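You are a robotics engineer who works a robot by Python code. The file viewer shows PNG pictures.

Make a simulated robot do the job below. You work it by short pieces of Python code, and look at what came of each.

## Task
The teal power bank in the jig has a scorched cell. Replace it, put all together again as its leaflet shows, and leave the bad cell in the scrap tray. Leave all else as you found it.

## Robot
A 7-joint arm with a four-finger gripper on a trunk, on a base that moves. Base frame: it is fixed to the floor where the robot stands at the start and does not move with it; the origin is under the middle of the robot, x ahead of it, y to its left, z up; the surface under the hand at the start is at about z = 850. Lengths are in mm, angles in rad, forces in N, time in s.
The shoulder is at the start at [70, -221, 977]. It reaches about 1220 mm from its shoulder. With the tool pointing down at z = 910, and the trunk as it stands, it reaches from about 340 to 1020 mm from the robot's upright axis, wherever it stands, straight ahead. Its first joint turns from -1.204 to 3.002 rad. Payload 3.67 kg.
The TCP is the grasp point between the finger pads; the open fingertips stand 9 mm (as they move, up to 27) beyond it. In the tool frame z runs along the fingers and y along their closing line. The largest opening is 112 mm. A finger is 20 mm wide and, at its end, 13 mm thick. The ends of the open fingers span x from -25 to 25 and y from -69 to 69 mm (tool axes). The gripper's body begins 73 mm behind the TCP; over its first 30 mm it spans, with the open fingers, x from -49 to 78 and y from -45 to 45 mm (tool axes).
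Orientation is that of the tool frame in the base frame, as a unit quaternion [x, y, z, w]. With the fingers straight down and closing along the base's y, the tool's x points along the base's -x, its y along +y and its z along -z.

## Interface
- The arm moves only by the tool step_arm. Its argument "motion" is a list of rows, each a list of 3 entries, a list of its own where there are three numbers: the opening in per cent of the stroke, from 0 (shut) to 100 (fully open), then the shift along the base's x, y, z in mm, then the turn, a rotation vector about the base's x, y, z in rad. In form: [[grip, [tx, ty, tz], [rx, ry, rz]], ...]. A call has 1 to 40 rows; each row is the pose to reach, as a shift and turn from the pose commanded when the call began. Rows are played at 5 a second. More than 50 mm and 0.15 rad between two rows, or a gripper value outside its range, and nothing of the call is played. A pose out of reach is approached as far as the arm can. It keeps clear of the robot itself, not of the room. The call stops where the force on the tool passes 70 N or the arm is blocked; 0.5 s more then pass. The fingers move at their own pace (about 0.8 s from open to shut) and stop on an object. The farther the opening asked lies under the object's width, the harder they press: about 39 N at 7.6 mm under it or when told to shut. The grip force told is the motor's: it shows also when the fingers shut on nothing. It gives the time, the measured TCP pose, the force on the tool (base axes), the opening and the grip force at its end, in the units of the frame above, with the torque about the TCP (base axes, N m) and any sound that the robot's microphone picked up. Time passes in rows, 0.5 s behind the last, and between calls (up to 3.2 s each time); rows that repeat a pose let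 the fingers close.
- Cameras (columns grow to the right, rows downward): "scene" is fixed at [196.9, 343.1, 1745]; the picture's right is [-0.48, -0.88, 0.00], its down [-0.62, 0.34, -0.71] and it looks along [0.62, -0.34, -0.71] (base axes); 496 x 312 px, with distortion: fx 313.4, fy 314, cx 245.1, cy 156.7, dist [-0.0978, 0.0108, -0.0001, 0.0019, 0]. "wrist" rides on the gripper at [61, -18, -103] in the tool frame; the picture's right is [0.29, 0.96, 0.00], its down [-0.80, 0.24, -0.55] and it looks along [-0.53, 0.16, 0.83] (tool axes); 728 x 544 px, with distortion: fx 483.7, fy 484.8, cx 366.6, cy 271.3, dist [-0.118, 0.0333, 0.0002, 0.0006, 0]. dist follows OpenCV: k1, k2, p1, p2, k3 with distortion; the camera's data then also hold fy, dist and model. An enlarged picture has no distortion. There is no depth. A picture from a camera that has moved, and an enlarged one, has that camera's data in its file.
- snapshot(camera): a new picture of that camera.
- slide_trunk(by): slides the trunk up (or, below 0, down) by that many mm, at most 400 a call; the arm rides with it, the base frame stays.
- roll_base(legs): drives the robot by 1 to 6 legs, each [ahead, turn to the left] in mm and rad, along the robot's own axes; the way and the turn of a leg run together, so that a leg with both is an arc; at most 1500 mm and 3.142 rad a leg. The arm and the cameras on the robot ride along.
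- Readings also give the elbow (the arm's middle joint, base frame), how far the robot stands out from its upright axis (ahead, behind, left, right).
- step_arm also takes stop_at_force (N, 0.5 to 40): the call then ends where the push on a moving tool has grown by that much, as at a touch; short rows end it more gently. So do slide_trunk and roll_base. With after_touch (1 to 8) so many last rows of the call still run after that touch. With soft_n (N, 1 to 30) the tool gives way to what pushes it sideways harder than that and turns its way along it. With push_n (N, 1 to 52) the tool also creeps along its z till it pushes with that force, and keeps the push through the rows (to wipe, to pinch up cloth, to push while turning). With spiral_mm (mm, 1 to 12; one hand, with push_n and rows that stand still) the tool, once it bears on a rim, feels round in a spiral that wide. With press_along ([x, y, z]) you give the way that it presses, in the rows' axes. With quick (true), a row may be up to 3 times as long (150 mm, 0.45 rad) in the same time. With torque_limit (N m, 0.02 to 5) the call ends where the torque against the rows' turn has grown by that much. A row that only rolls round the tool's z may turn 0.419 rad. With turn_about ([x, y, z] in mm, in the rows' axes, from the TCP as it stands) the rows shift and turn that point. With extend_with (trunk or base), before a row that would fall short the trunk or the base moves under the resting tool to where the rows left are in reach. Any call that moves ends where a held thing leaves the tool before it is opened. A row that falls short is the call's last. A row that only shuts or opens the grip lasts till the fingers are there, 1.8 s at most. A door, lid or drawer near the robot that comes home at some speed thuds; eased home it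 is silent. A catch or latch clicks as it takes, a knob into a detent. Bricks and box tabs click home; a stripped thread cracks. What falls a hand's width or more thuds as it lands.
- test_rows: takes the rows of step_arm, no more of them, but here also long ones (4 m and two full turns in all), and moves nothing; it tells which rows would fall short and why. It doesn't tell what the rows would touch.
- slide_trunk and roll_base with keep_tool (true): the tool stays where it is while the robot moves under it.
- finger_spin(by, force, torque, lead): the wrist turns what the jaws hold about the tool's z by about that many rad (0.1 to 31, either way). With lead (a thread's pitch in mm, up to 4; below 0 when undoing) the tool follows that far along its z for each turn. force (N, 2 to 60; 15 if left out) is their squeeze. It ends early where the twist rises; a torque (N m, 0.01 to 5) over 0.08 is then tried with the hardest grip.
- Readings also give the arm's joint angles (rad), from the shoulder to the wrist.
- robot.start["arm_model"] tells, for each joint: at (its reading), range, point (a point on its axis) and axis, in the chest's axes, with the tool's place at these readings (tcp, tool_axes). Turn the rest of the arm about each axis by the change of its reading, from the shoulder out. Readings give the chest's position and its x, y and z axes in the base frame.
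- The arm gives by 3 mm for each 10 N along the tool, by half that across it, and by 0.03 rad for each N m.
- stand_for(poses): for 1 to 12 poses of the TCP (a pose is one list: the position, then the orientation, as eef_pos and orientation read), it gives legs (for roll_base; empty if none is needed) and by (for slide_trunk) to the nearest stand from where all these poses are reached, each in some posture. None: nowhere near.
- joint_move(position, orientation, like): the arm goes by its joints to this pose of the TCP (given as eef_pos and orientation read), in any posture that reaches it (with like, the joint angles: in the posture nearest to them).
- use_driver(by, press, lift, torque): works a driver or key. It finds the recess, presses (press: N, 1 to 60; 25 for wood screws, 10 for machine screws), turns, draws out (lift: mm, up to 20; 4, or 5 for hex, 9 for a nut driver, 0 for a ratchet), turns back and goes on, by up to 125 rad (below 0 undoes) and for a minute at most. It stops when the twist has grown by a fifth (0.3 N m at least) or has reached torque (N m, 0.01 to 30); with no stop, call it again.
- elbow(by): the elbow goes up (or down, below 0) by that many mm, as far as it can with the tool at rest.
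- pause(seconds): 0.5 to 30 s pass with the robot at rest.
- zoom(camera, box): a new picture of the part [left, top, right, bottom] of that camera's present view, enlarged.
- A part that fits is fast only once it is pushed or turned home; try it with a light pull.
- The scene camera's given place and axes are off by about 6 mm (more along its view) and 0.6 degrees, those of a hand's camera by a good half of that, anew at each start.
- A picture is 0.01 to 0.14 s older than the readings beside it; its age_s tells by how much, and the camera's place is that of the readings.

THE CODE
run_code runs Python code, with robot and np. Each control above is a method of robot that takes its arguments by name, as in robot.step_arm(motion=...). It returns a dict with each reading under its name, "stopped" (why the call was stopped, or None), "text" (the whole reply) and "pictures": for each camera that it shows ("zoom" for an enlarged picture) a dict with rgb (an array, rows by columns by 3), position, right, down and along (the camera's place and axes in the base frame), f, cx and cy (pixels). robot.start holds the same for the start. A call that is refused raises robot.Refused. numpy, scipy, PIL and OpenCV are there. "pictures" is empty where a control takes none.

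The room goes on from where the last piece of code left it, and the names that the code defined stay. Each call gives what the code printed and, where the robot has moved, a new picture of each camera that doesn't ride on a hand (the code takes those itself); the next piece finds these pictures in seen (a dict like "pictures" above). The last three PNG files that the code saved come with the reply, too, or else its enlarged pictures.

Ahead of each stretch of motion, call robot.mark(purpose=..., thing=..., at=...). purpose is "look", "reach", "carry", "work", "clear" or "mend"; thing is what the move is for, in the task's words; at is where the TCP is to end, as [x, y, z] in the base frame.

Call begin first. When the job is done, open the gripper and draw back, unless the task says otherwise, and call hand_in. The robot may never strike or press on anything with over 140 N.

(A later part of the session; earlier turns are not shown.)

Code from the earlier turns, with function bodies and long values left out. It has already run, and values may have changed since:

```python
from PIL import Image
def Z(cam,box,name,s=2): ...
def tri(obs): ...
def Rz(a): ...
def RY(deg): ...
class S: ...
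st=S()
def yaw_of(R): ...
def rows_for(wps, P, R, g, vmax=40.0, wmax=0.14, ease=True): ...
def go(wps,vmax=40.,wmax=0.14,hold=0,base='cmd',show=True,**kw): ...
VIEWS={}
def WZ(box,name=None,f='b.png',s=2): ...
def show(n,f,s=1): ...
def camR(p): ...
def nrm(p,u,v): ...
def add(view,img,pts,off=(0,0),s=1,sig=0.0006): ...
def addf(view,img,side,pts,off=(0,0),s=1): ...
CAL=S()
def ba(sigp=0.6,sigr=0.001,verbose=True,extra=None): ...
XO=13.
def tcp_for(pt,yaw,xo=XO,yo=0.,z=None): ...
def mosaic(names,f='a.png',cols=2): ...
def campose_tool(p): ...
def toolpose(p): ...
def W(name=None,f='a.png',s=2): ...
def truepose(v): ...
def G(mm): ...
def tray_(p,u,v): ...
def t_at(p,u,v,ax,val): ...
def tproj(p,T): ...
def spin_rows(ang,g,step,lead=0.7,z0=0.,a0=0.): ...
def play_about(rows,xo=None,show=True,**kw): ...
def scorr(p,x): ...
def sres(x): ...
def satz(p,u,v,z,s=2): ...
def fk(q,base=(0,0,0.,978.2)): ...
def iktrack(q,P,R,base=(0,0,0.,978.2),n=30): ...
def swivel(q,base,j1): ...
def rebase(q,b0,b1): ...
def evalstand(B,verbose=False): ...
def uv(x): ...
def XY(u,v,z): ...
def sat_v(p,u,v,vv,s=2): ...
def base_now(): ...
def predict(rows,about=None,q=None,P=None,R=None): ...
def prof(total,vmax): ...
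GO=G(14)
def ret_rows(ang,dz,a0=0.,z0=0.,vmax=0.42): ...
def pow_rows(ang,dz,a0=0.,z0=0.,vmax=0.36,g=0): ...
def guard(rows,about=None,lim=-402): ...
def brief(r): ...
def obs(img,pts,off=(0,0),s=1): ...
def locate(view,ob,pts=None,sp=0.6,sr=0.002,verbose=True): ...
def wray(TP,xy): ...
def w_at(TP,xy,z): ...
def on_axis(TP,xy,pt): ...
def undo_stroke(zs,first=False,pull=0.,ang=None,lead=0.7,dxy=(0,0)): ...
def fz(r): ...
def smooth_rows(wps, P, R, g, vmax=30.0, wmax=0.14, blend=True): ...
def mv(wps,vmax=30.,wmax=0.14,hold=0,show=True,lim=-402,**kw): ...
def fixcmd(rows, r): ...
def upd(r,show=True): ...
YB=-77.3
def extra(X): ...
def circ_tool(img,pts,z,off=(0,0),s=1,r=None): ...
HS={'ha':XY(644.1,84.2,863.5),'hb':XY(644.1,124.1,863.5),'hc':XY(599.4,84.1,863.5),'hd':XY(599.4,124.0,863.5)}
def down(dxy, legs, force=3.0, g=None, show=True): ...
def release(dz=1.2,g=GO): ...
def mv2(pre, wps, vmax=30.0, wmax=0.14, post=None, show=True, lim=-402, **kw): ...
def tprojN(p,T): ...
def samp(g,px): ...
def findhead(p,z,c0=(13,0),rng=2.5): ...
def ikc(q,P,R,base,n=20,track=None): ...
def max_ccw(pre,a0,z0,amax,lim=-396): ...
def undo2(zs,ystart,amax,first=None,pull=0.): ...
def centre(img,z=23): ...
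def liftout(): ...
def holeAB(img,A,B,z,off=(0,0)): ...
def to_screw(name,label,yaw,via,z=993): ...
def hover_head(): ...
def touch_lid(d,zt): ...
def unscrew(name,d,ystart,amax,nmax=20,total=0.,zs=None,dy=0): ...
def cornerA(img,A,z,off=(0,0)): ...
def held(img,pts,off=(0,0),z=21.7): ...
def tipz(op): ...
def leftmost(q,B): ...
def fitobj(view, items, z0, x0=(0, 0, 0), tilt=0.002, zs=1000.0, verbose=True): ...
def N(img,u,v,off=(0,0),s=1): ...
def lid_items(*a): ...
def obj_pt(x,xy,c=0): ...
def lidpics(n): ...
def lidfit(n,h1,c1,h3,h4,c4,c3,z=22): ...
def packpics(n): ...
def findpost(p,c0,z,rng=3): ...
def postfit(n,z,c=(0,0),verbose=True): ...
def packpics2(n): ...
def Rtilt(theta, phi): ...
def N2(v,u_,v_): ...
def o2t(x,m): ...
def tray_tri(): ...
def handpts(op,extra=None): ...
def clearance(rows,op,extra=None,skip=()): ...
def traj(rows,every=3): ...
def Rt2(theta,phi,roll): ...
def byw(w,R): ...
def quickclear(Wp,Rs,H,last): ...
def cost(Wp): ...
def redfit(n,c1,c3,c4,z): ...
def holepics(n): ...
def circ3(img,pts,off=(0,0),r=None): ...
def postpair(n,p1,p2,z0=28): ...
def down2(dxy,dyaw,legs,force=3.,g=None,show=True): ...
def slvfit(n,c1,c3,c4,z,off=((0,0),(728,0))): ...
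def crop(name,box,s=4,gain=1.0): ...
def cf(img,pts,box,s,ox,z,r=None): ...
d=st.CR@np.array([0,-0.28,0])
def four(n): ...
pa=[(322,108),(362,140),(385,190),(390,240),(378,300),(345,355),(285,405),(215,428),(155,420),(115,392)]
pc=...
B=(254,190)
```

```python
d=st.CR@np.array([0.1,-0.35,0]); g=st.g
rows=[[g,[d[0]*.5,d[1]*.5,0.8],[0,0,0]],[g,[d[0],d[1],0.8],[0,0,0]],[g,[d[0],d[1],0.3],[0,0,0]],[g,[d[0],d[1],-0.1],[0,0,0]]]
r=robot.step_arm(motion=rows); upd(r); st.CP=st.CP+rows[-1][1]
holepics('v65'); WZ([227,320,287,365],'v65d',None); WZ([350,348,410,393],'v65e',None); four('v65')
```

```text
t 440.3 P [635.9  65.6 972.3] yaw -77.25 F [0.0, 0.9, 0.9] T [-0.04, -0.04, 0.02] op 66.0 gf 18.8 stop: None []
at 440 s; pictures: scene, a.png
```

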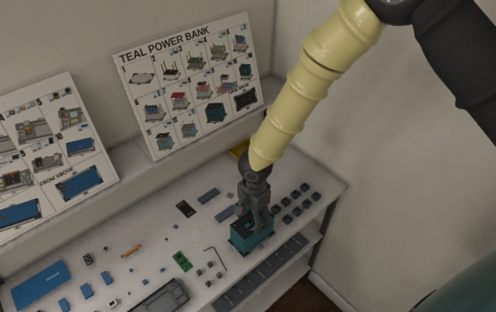

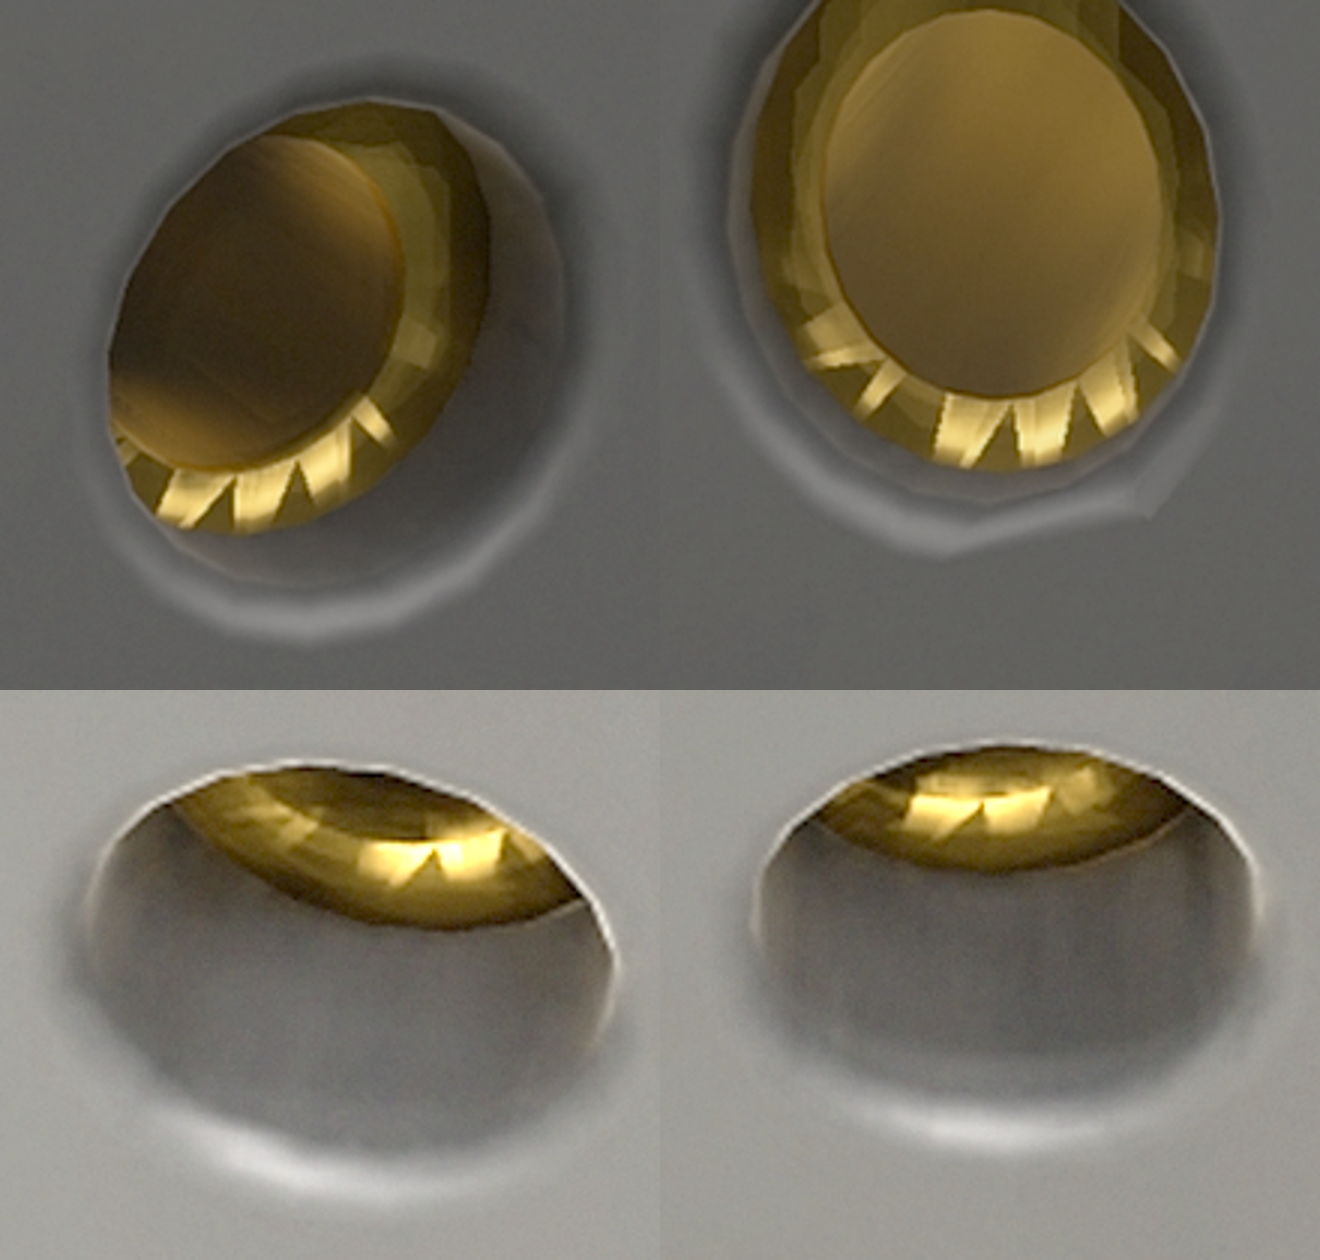

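```python
pa=[(265,135),(320,141),(365,172),(395,220),(404,275),(392,340),(358,398),(300,448),(230,470),(170,460),(115,422)]
pc=[(1000,9),(910,32),(845,100),(824,190),(838,280),(875,343),(930,385),(995,399),(1070,381),(1135,315),(1161,225),(1150,130),(1090,42)]
for z in (24.9,):
    c,e=cf('v65c',pc,(270,0),3,660,z); a,e2=cf('v65a',pa,(210,180),3,0,z,r=c[2]); print(z,c.round(2),a.round(2),np.linalg.norm(a[:2]-c[:2]).round(2),e2)
    print('bore d',cf('v65d',[(u,v-690) for u,v in [(262,790),(320,822),(370,837),(430,843),(470,838),(500,828)]],B,3,0,z,r=1.8)[0])
    print('bore e',cf('v65e',[(u,v-690) for u,v in [(870,780),(915,793),(955,797),(1000,797),(1045,788),(1085,772)]],B,3,660,z,r=1.8)[0])
```

```text
24.9 [ 52.26 -21.88   1.79] [52.11 21.93  1.79] 43.82 [-0.04 -0.   -0.01  0.    0.    0.   -0.01 -0.01 -0.01 -0.03 -0.   -0.01]
bore d [-53.67923583 -22.28703061   1.80006462]
bore e [-53.80236501  21.70132933   1.80010709]
at 440 s; pictures: none, as the robot has not moved
```

```python
robot.mark(purpose='clear',thing='lid',at=(st.CP+[0,0,16]).tolist())
LIDSET=(st.CP.copy(),st.CR.copy())
rows=[[G(70),[0,0,0.3],[0,0,0]],[G(75),[0,0,0.8],[0,0,0]],[G(77),[0,0,5],[0,0,0]],[G(77),[0,0,14],[0,0,0]]]
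r=robot.step_arm(motion=rows); upd(r); st.CP=st.CP+rows[-1][1]; st.g=G(77)
holepics('v66')
def stand_hover(k,z=902.):
    return tcp_for(HS[k],YB,z=z)
t=stand_hover('hc')
robot.mark(purpose='reach',thing='screw',at=[t[0],t[1],889])
r=mv([(XY(622,10,992),RY(YB),G(45)),(XY(603,62,945),None,GO),(t+[0,0,8],None,GO),(t,None,GO)],vmax=28)
W('v67',None); WZ([315,95,455,205],'v67a',None)
Z('scene',[190,15,270,135],'c.png')
mosaic(['v66','v66b','v67','v67a'],'a.png')
```

```text
t 441.7 P [636.5  63.8 986.1] yaw -77.57 F [0.2, 0.3, 0.6] T [0.03, 0.01, 0.0] op 76.4 gf 0.1 stop: None []
t 444.0 P [571.3 200.7 901.5] yaw -77.57 F [0.5, -0.3, 0.2] T [0.0, 0.0, -0.01] op 14.6 gf 0.0 stop: None []
  ev -114 wrist u max 632
at 444 s; pictures: scene, c.png, a.png
```

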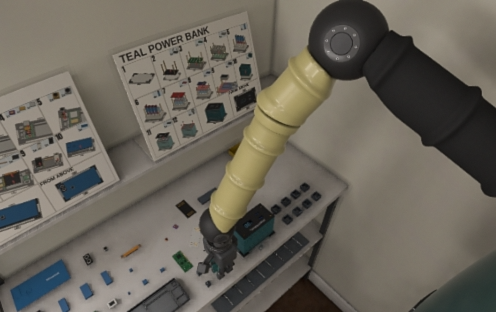

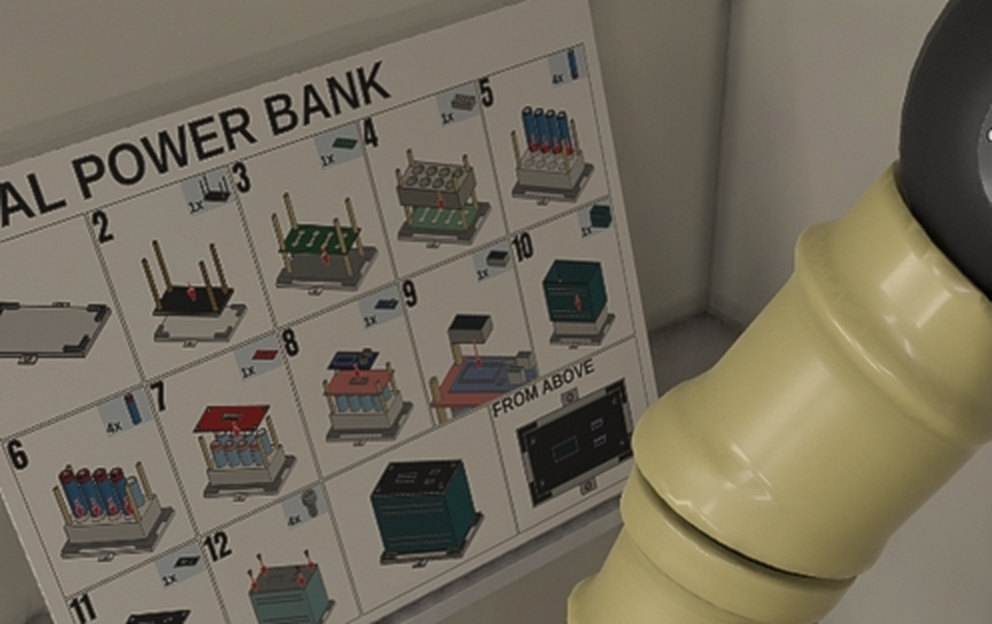

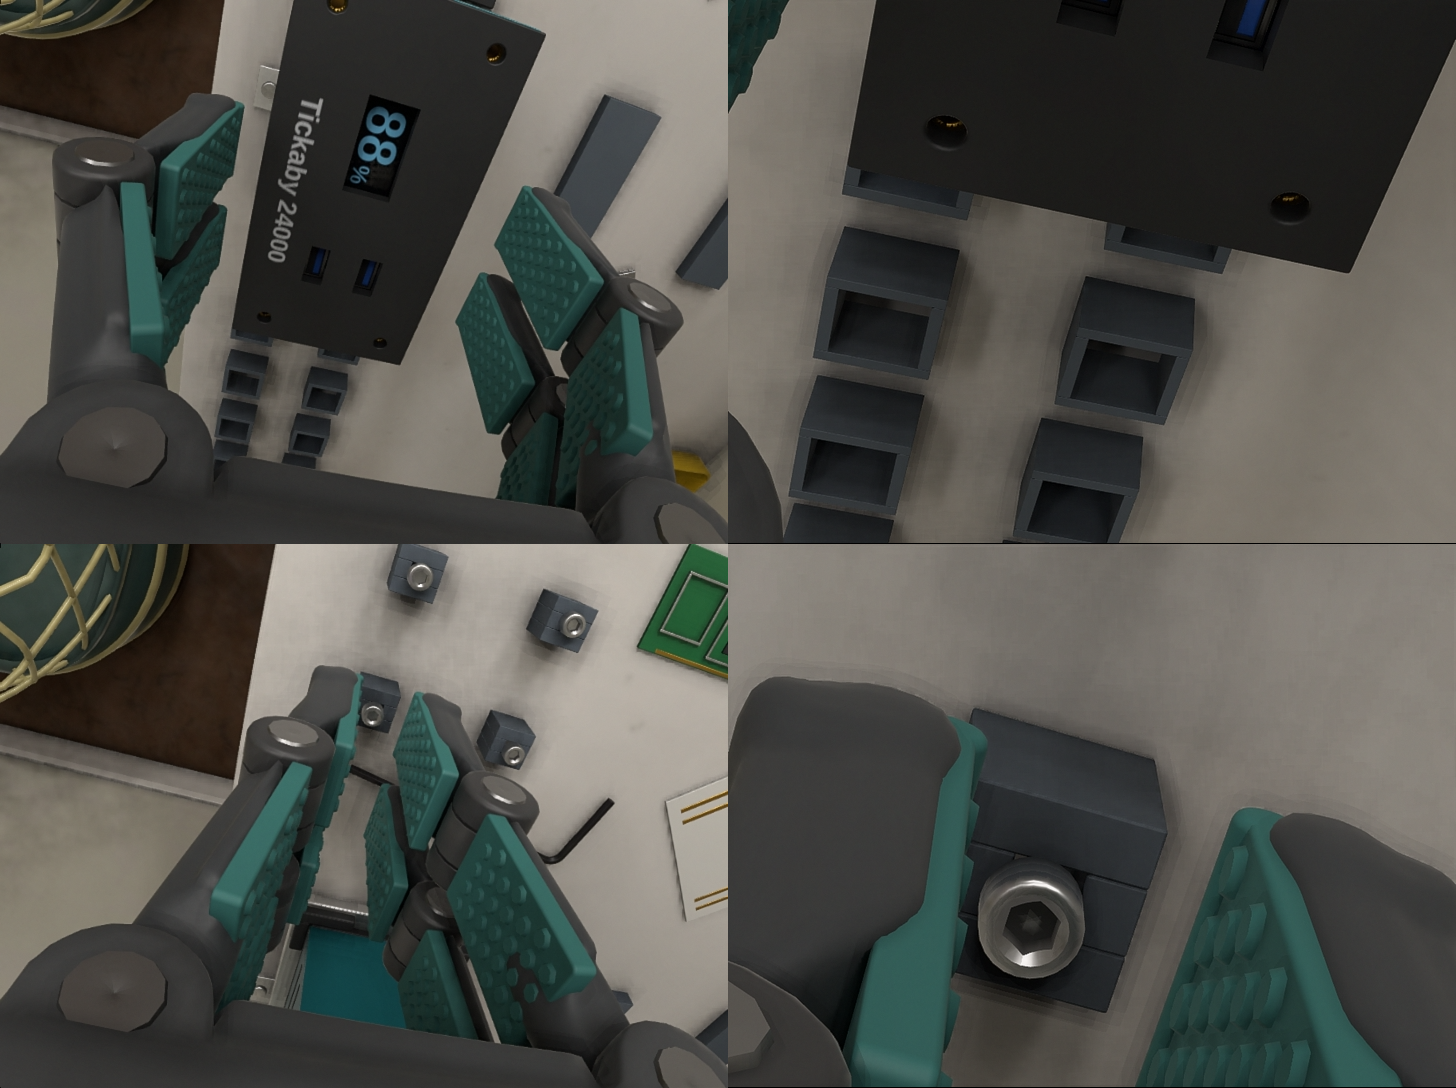

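```python
zt=toolpose(VIEWS['v67'])[0][2]-867.5
c,s,px=findhead(VIEWS['v67a'],zt); print(c,s,px,zt)
# height check from the neighbours: the four stand screws
print(st.CP, toolpose(VIEWS['v67'])[0])
```

```text
[11.285 -0.565] 0.5085381162274156 [302.85129489 386.49260206] 33.58697602523216
[569.10434051 201.13632096 902.        ] [569.47183621 201.21725551 901.08697603]
at 444 s; pictures: none, as the robot has not moved
```

```python
d=st.CR@np.r_[(c-[XO,0])*0.8,0]
r=down(d[:2],[(8,4),(11.2,1.6)],force=2.5,g=GO)
W('v68',None); WZ([315,115,455,225],'v68a','a.png',1)
for z in (21.5,22.5,23.5): print(z,findhead(VIEWS['v68a'],z)[:2])
print(toolpose(VIEWS['v68'])[0],st.CP)
```

```text
t 445.0 P [570.4 199.6 890.4] yaw -77.57 F [0.1, -0.4, 0.3] T [0.0, -0.01, 0.0] op 14.6 gf 0.1 stop: None []
21.5 (array([13.69 , -0.595]), np.float64(0.47511913845718023))
22.5 (array([13.28, -0.47]), np.float64(0.48921427409158097))
23.5 (array([12.845, -0.315]), np.float64(0.49631655597249935))
[569.21781793 200.18775797 890.36576987] [568.96502789 199.69851708 890.8       ]
at 445 s; pictures: scene, a.png
```

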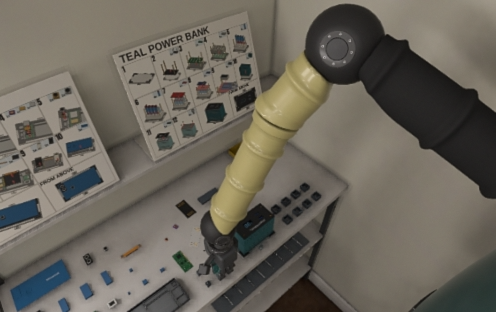

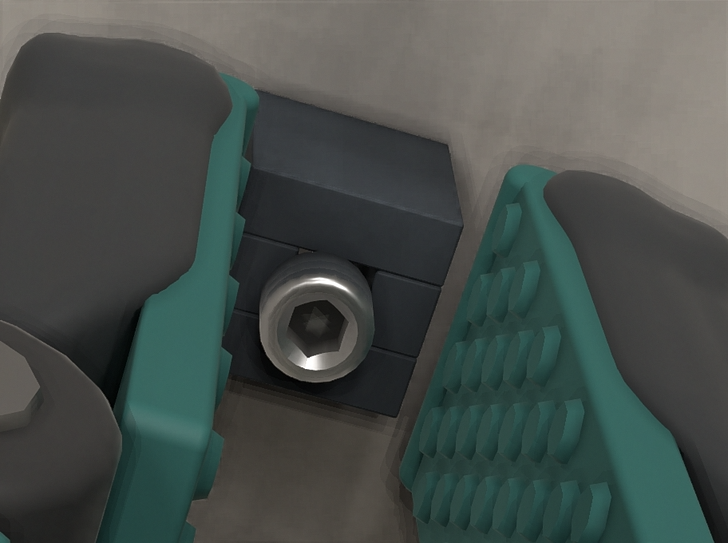

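```python
def pinch(dtool,dz):
    d=st.CR@np.r_[dtool,0]
    rows=[[G(11),[d[0],d[1],-dz*0.5],[0,0,0]]]+[[0,[d[0],d[1],-dz],[0,0,0]]]*3
    r=robot.step_arm(motion=rows); upd(r); st.CP=st.CP+rows[-1][1]; st.g=0
    return r
r=pinch([0,-0.3],1.1)
W('v69',None); WZ([345,140,425,200],'v69a','a.png',1)
```

```text
t 446.2 P [569.9 200.7 890. ] yaw -77.57 F [-1.1, 0.8, 3.6] T [0.04, 0.05, -0.01] op 5.6 gf 37.7 stop: None ['mean force: [-0.86, -0.09, 2.94]']
at 446 s; pictures: scene, a.png
```

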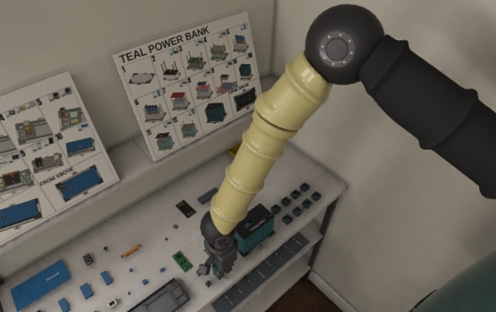

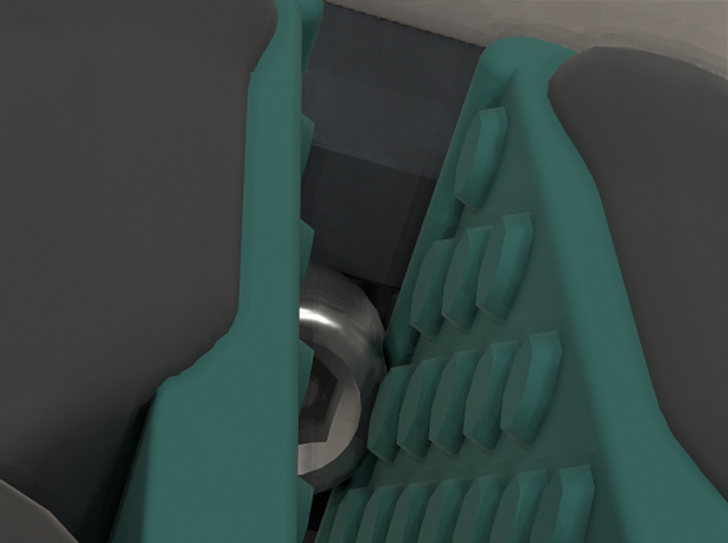

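```python
def carry_to(key,yaw,z=989.,xo=(13,0),y0=None):
    y0=yaw_of(st.CR) if y0 is None else y0
    p0=st.CP.copy(); s0=p0+st.CR@[xo[0],xo[1],0]; s1=np.r_[CAL.pts[key][:2],z]
    W_=[]
    def wp(f,zz,fy):
        yy=y0+(yaw-y0)*fy; s=s0+(s1-s0)*f; return (tcp_for(s,yy,xo[0],xo[1],z=zz),RY(yy),None)
    W_=[wp(0,p0[2]+14,0),wp(0.05,p0[2]+45,0.1),wp(0.3,985,0.4),wp(0.6,1003,0.7),wp(0.95,1000,0.95),wp(1,z+3,1),wp(1,z,1)]
    pre=[[0,[0,0,zz],[0,0,0]] for zz in (1.5,4,8)]
    r=mv2(pre,W_,vmax=26,wmax=0.3,quick=True); st.yaw=yaw; return r
t=tcp_for(CAL.pts['s2'],147.75,z=980)
robot.mark(purpose='carry',thing='screw',at=t.tolist())
r=carry_to('s2',147.75)
print(r['joint angles'])
W('v70','b.png'); WZ([345,140,425,200],'v70a','a.png',1)
```

```text
t 450.3 P [591.4 120.  989.2] yaw 147.59 F [0.1, 0.2, -0.3] T [-0.03, 0.0, -0.02] op 5.6 gf 37.8 stop: None []
  ev -390 wrist u max 616
[1.871, 0.154, 0.941, 1.908, -1.449, -0.935, -0.958]
at 450 s; pictures: scene, b.png, a.png
```

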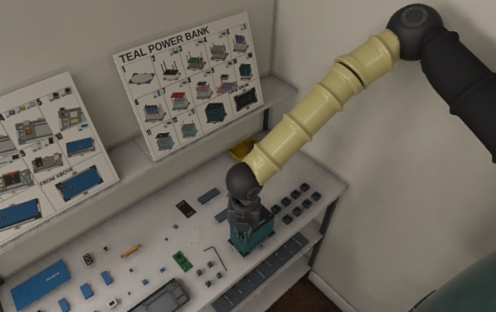

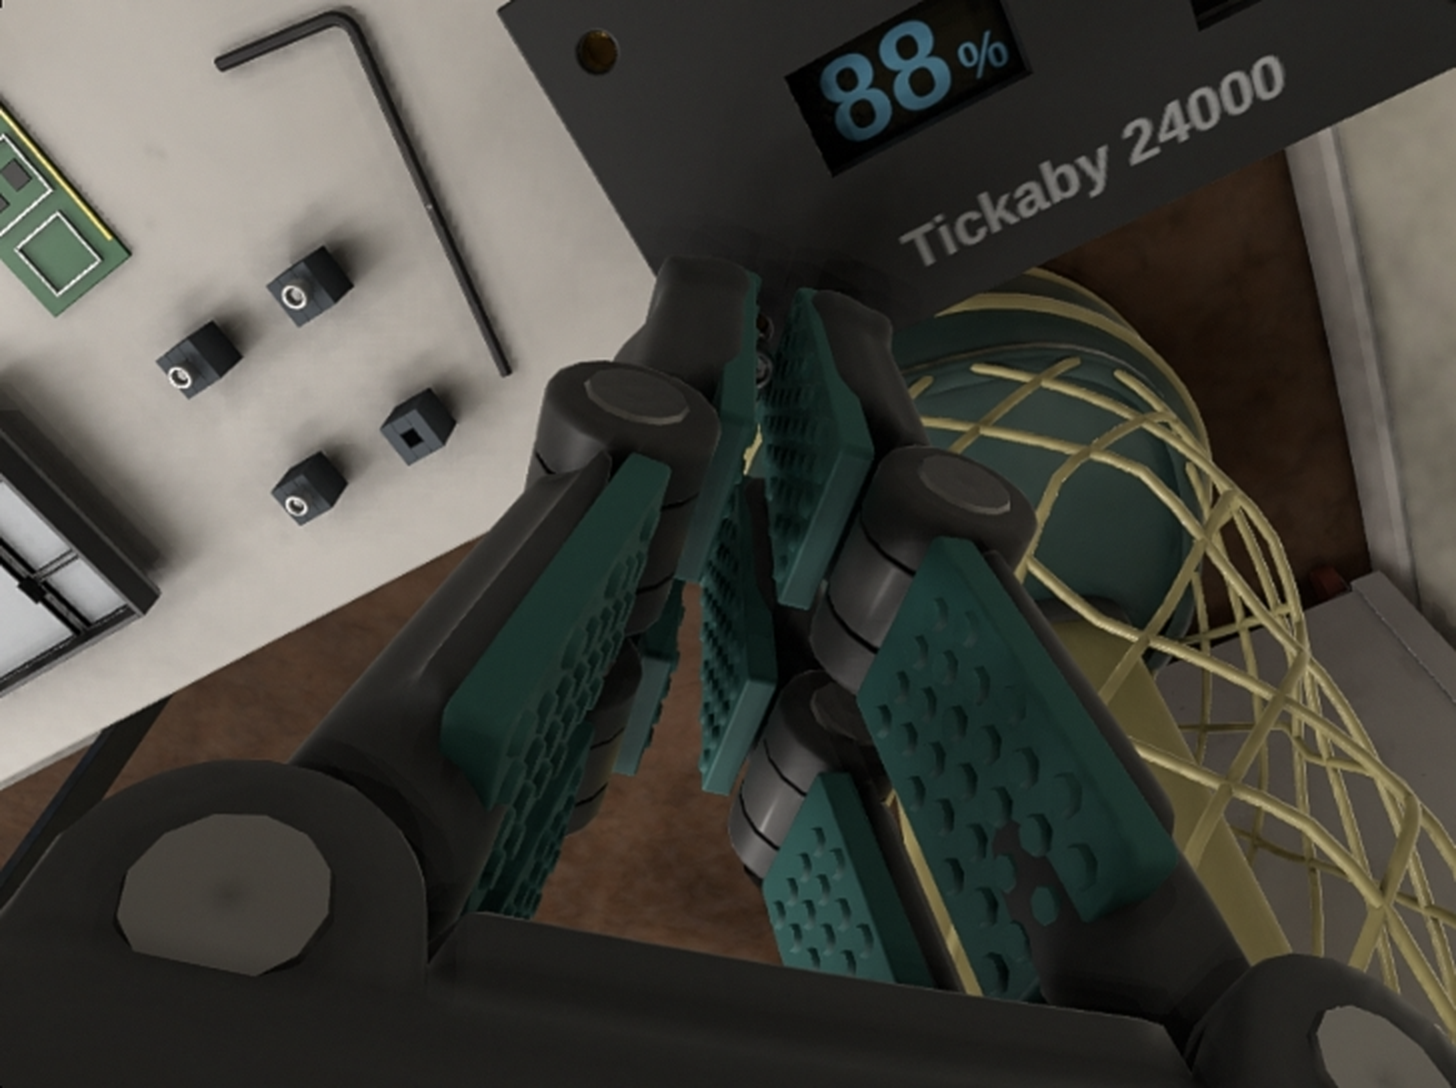

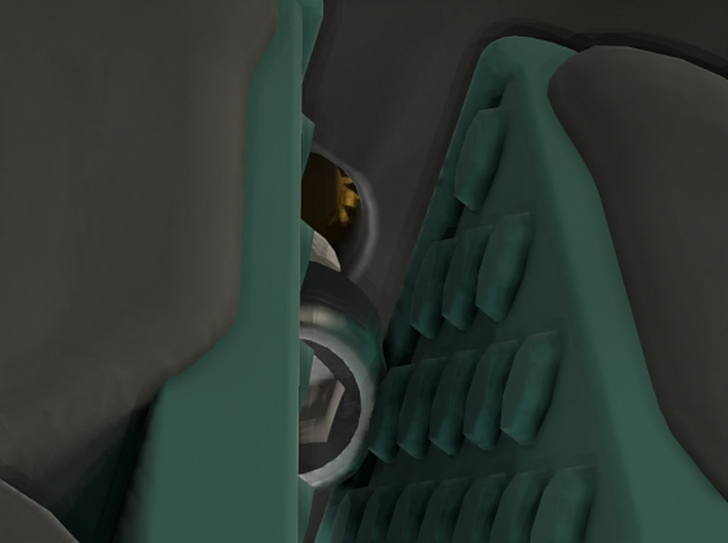

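```python
WZ([240,0,330,68],'v70b',None); WZ([385,0,525,105],'v70c',None)
a=crop('v70a',(280,130,420,500),3,1.2); 
im=np.zeros((1110,420+728,3),'uint8'); im[:,:420]=a; im[:544,420:]=crop('v70b',(0,0,728,544),1,1.2); im[544:1088,420:]=crop('v70c',(0,0,728,544),1,1.2)[:544,:728] if VIEWS['v70c']['rgb'].shape[1]==728 else np.pad(crop('v70c',(0,0,728,544),1,1.2),((0,0),(0,728-VIEWS['v70c']['rgb'].shape[1]),(0,0)))
Image.fromarray(im).save('a.png'); print(VIEWS['v70c']['rgb'].shape, VIEWS['v70b']['rgb'].shape)
```

```text
Traceback (most recent call last):
  File "code149", line 3, in <module>
    im=np.zeros((1110,420+728,3),'uint8'); im[:,:420]=a; im[:544,420:]=crop('v70b',(0,0,728,544),1,1.2); im[544:1088,420:]=crop('v70c',(0,0,728,544),1,1.2)[:544,:728] if VIEWS['v70c']['rgb'].shape[1]==728 else np.pad(crop('v70c',(0,0,728,544),1,1.2),((0,0),(0,728-VIEWS['v70c']['rgb'].shape[1]),(0,0)))
                                                         ~~^^^^^^^^^^^
ValueError: could not broadcast input array from shape (543,728,3) into shape (544,728,3)
at 450 s; pictures: 603_zoom.png, 604_zoom.png
```

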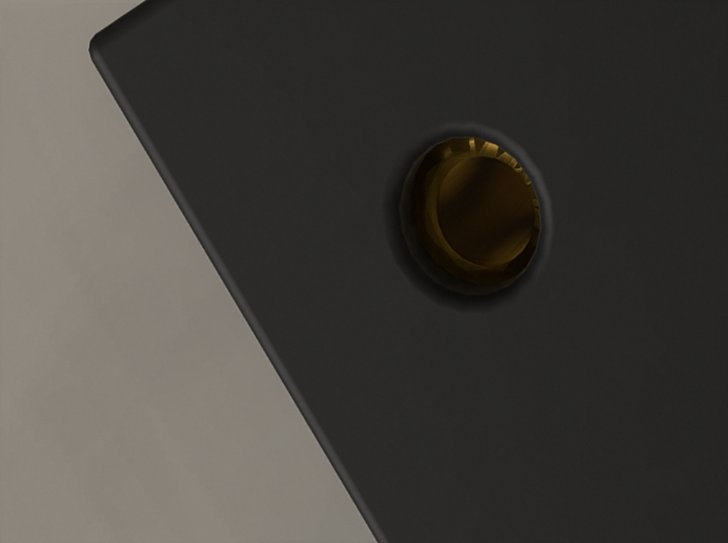

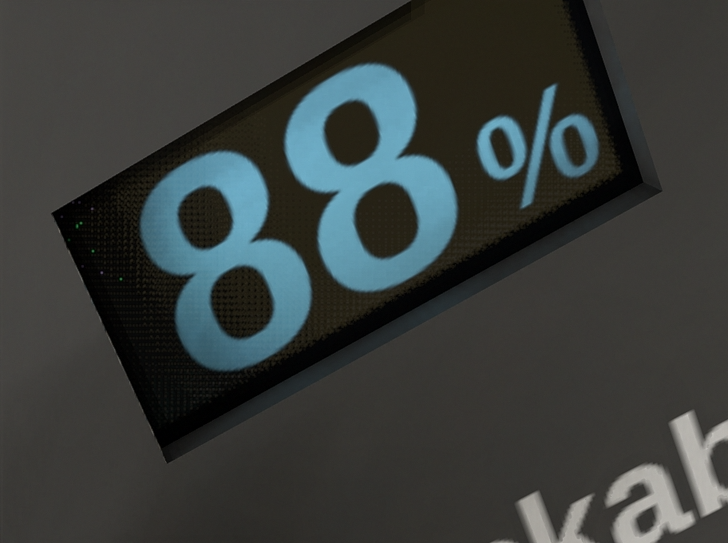

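```python
a=crop('v70a',(280,130,420,320),5,1.3); b=crop('v70a',(280,300,420,490),5,1.3)
Image.fromarray(np.hstack([a,b])).save('a.png')
```

```text
at 450 s; pictures: a.png
```

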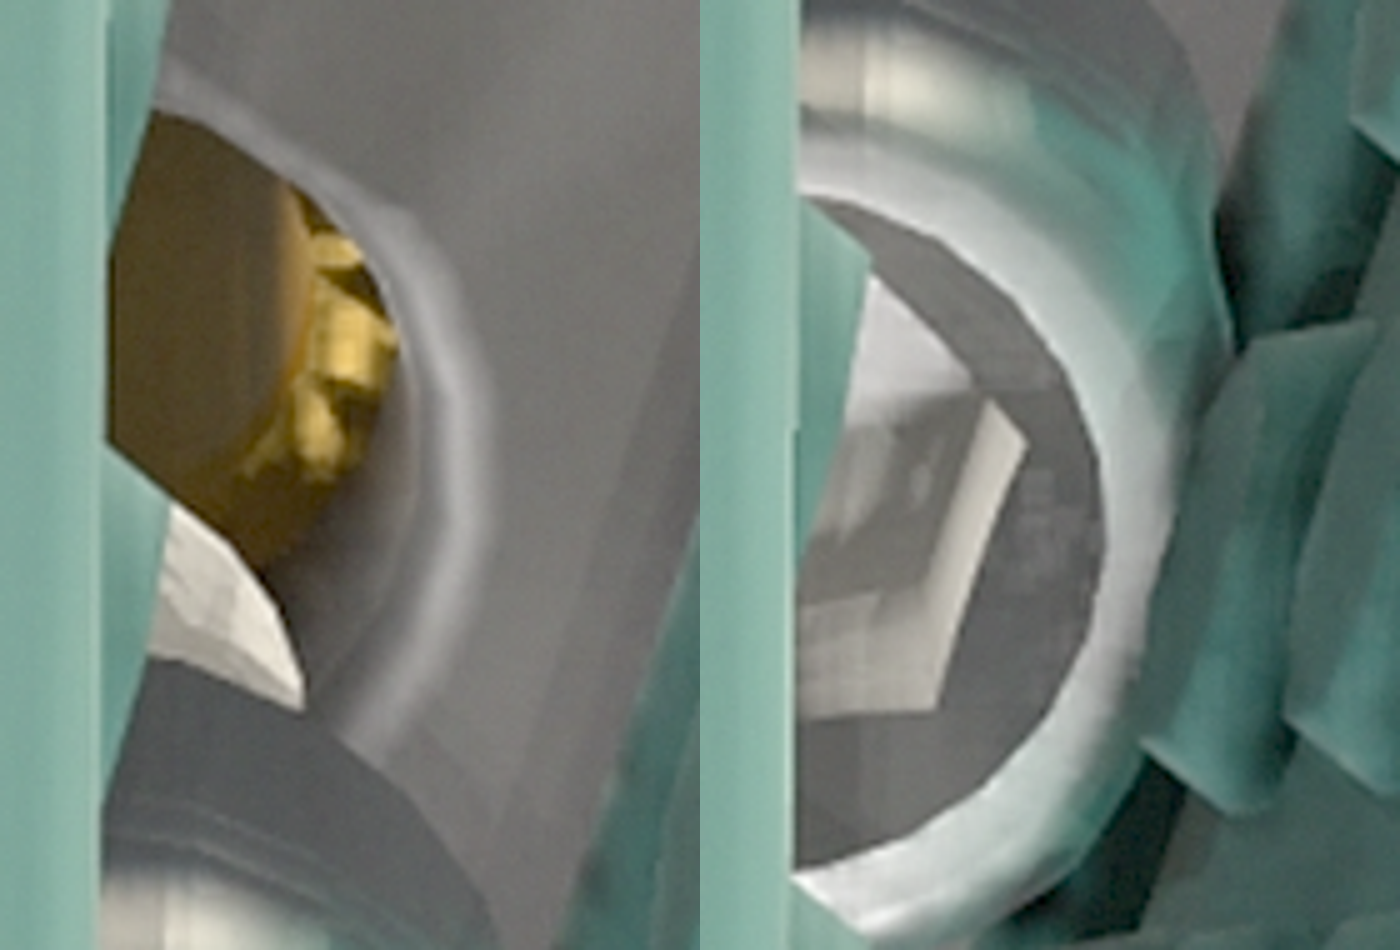

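```python
hp=[(815,195),(920,230),(1010,297),(1070,380),(1100,470),(1104,560),(1088,640),(1050,718),(985,790),(900,840),(800,870)]
for z in (21.3,21.8,22.3): print('head',z,cf('v70a',hp,(280,300),5,700,z)[0].round(2))
tp=[(172,505),(228,543),(272,600),(297,660),(303,705)]
print('tip',cf('v70a',tp,(280,130),5,0,33.3,r=2.0))
print('head low edge',cf('v70a',[(150,658),(230,672),(310,712),(400,785),(460,860),(495,940)],(280,130),5,0,25.5,r=3.5))
rim=[(160,110),(200,122),(290,178),(360,250),(395,320),(413,400),(415,490),(392,580),(350,640),(315,685)]
s1r=[(470,137),(510,153),(535,190),(540,240),(520,280),(475,295),(430,277),(404,235),(402,195),(425,152)]
for z in (37,38,39):
    a=cf('v70a',rim,(280,130),5,0,z,r=2.47); b=cf('v70b',s1r,(0,0),1,0,z)
    print(z,a[0].round(2),b[0].round(2),np.linalg.norm(a[0][:2]-b[0][:2]).round(2),a[1])
print(toolpose(VIEWS['v70'])[0], toolpose(VIEWS['v70'])[1].T@[0,0,-1])
```

```text
head 21.3 [12.89 -0.07  2.26]
head 21.8 [12.69 -0.    2.27]
head 22.3 [12.49  0.07  2.28]
tip (array([12.30734008,  0.08542133,  1.99997075]), array([-0.02,  0.01,  0.01,  0.01, -0.02, -0.  ]))
head low edge (array([12.57764147, -0.20838985,  3.49991824]), array([-0.06,  0.02,  0.04,  0.03,  0.01, -0.05, -0.  ]))
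37 [13.03  0.24  2.47] [ 44.19 -30.83   2.53] 44.01 [-0.01  0.   -0.01  0.01  0.   -0.01  0.01  0.03 -0.02 -0.01 -0.  ]
38 [12.68  0.39  2.47] [ 44.06 -30.92   2.54] 44.33 [-0.    0.01 -0.01  0.01 -0.   -0.02  0.    0.03 -0.02  0.    0.  ]
39 [12.33  0.54  2.47] [ 43.92 -31.02   2.56] 44.65 [ 0.    0.01 -0.01  0.01 -0.01 -0.02  0.    0.03 -0.01  0.01  0.  ]
[591.73963778 119.97854805 988.4536183 ] [-0.00288967  0.00122802  0.99999507]
at 450 s; pictures: none, as the robot has not moved
```

```python
d=st.CR@np.array([0.4,0.13,0])
r=down(d[:2],[(2.3,0.8)],force=2.5)
def tipview(n):
    W(n,None); WZ([345,140,425,200],n+'a',None); WZ([240,0,330,68],n+'b',None)
    Image.fromarray(np.hstack([crop(n+'a',(280,130,420,320),5,1.3),np.pad(crop(n+'b',(0,0,728,543),1,1.2),((0,407),(0,0),(0,0)))])).save('a.png')
tipview('v71')
```

```text
t 451.2 P [592.4 119.2 986.5] yaw 147.48 F [0.4, 0.2, 0.2] T [-0.02, -0.01, -0.01] op 5.6 gf 37.3 stop: None []
at 451 s; pictures: scene, a.png
```

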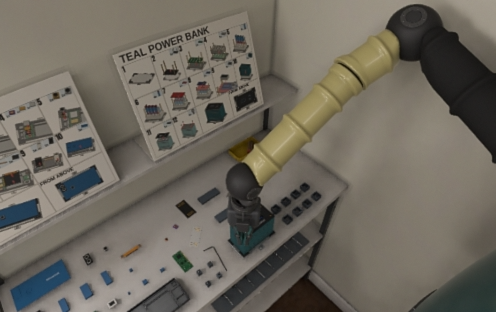

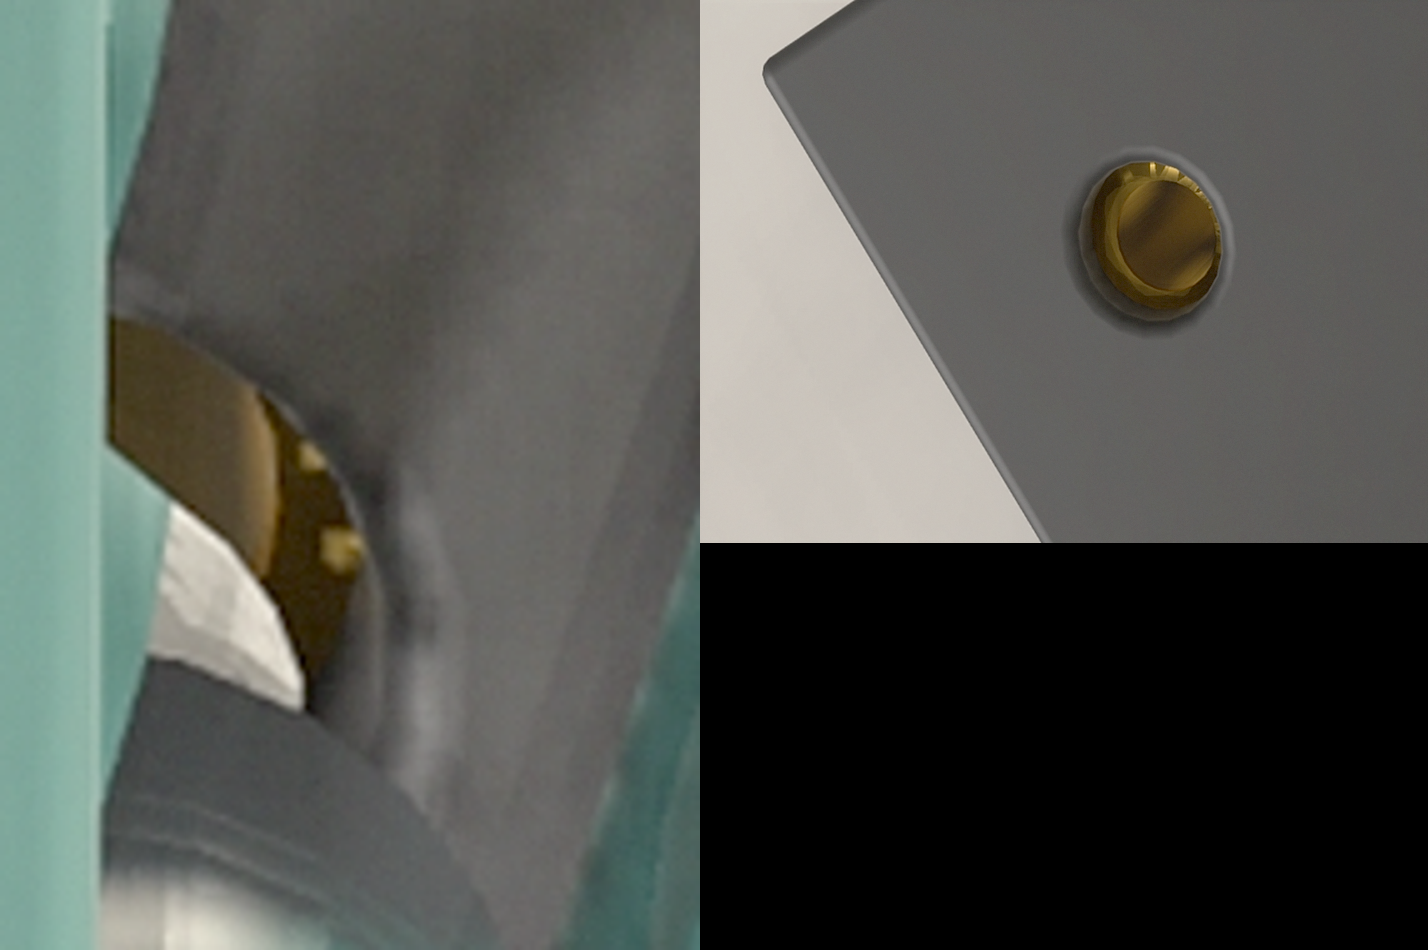

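```python
rim=[(115,315),(170,330),(258,385),(330,465),(365,540),(383,620),(385,700),(372,760)]
s1r=[(u-700,v) for u,v in [(1150,161),(1190,176),(1216,213),(1222,262),(1202,304),(1157,321),(1112,303),(1084,262),(1081,220),(1104,176)]]
for z in (34,34.7,35.4):
    a=cf('v71a',rim,(280,130),5,0,z,r=2.47); b=cf('v71b',s1r,(0,0),1,0,z)
    print(z,a[0].round(2),b[0].round(2),np.linalg.norm(a[0][:2]-b[0][:2]).round(2),a[1])
```

```text
34 [12.62  0.07  2.47] [ 43.64 -31.03   2.52] 43.93 [-0.01  0.02  0.    0.   -0.02 -0.02  0.01  0.01  0.  ]
34.7 [12.37  0.17  2.47] [ 43.54 -31.1    2.53] 44.15 [-0.    0.02  0.   -0.   -0.02 -0.02  0.01  0.02  0.  ]
35.4 [12.13  0.27  2.47] [ 43.44 -31.17   2.54] 44.38 [-0.    0.02  0.   -0.   -0.02 -0.02  0.01  0.02  0.  ]
at 451 s; pictures: none, as the robot has not moved
```

```python
r=down([0,0],[(8,0.8)],force=3.0)
tipview('v72'); print(st.CP,toolpose(VIEWS['v72'])[0])
```

```text
t 453.1 P [592.5 118.8 982.4] yaw 147.48 F [-0.5, 0.1, -2.8] T [0.02, 0.05, 0.0] op 5.6 gf 37.8 stop: stopped in row 7: the force on the tool changed by as much as was asked; the commanded pose now lies on the row's line, as far along as the tool got []
  went down 5.08
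[591.61984123 118.82697497 981.61612115] [592.58236486 119.58571819 981.13365886]
at 453 s; pictures: scene, a.png
```

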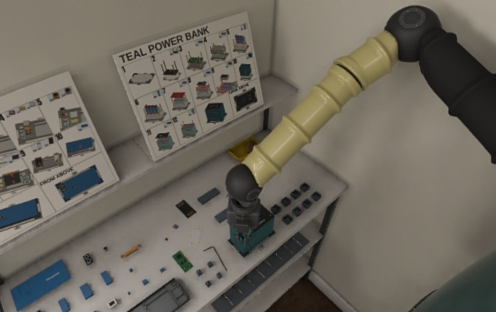

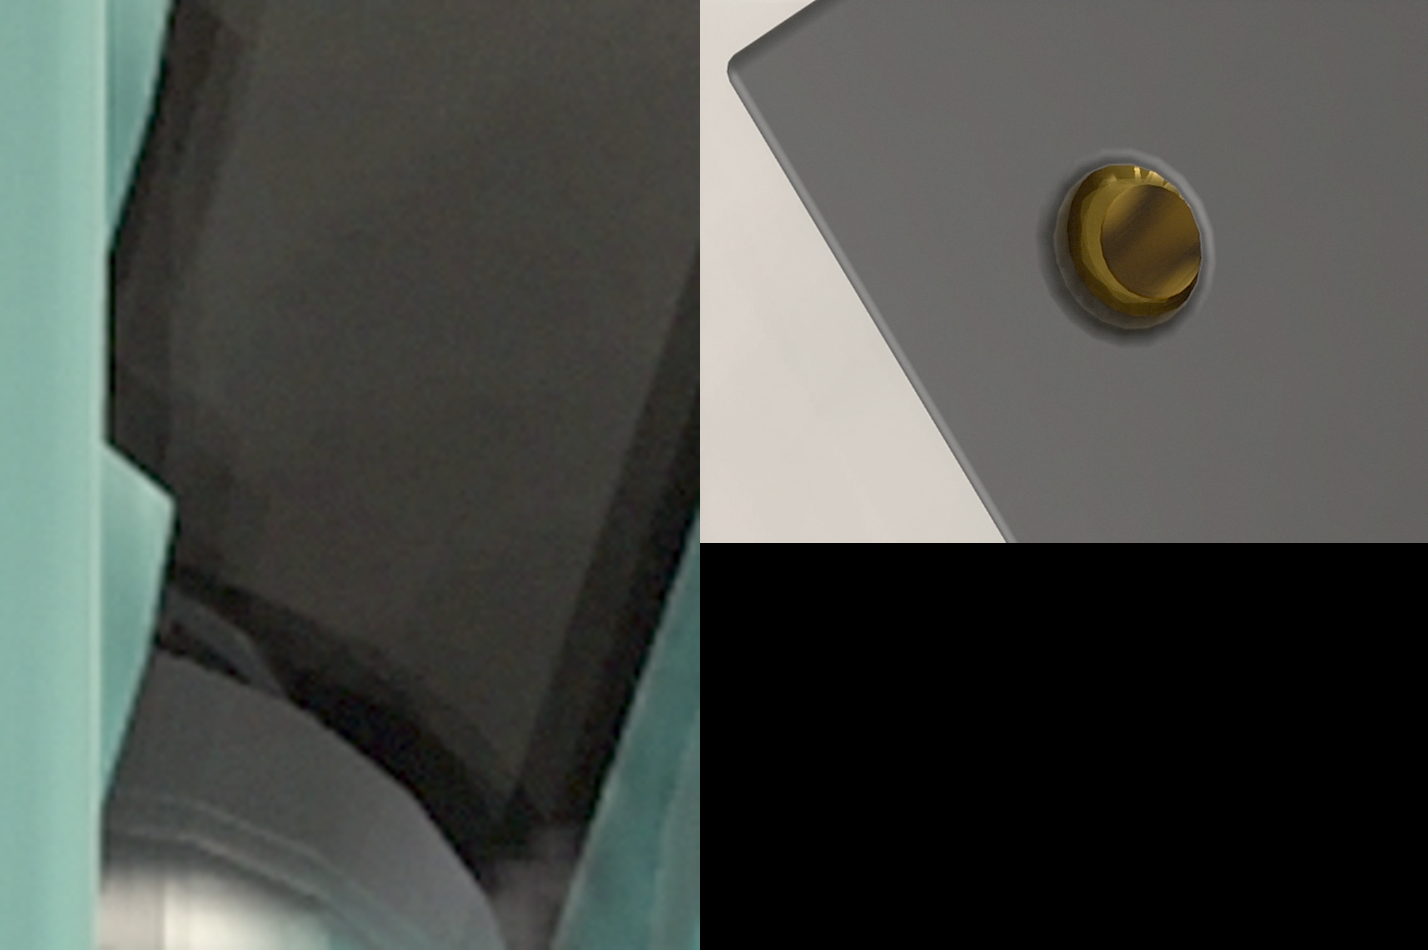

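```python
PIT=0.7/2/np.pi
robot.mark(purpose='work',thing='screw',at=tcp_for(CAL.pts['s2'],-70,z=979).tolist())
ang=np.radians(-70-st.yaw)
rows=[[0,[0,0,-1.0],[0,0,0]]]+[[0,[0,0,-1.0+PIT*ang*s],[0,0,ang*s]] for s in prof(ang,0.36)]
print(guard(rows,st.CR@[12.6,0,0]))
r=play_about(rows,xo=12.6,quick=True); st.yaw=-70; TOT=-ang
print(r['joint angles'])
W('v73','b.png'); WZ([345,140,425,200],'v73a','a.png',1)
```

```text
{'q': array([ 2.10989867, -0.07671005,  0.61823445,  1.89187584, -1.06183094,
       -0.55979293,  2.6223539 ]), 'ev': -388.68795753456504, 'wu': 624.5998871502292, 'wv': -35.80296136507384, 'e': array([ 528.84137823, -160.89673244, 1598.45373061])}
t 456.0 P [606.9 100.5 980.6] yaw -70.37 F [-0.8, 0.8, 3.3] T [0.1, 0.04, 0.05] op 5.6 gf 37.8 stop: None []
[2.129, -0.101, 0.595, 1.89, -1.009, -0.534, 2.588]
at 456 s; pictures: scene, b.png, a.png
```

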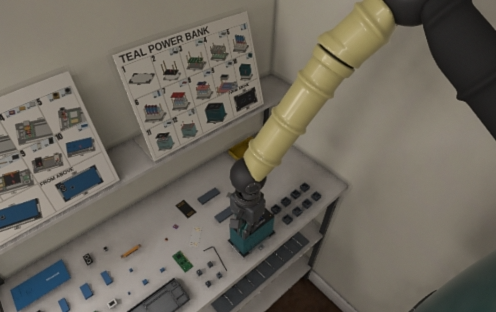

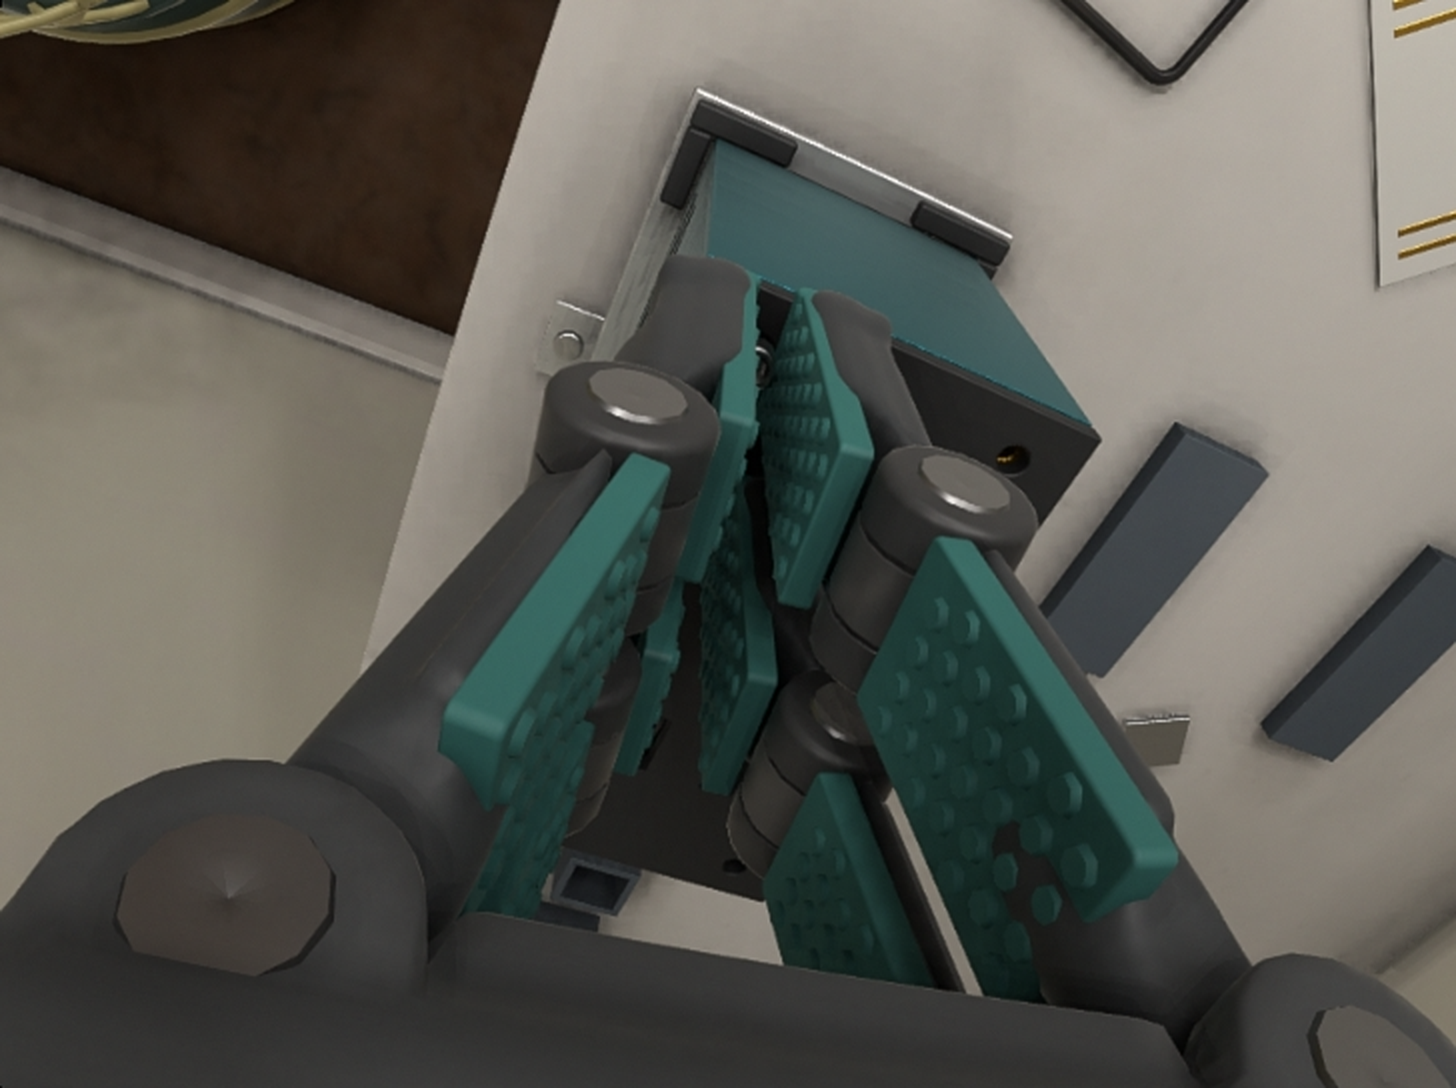

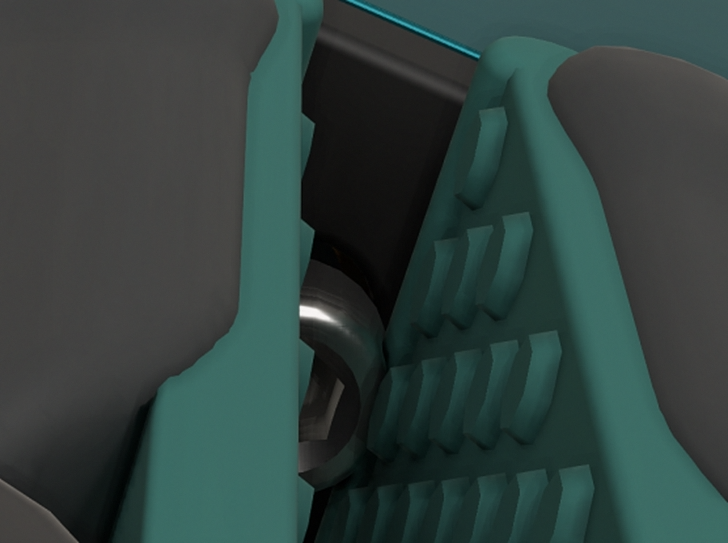

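```python
WZ([475,195,565,263],'v73b',None); WZ([330,400,420,468],'v73c',None)
Image.fromarray(np.hstack([crop('v73b',(0,0,728,543),1,1.3),crop('v73c',(0,0,728,543),1,1.3)])).save('a.png')
```

```text
at 456 s; pictures: a.png
```

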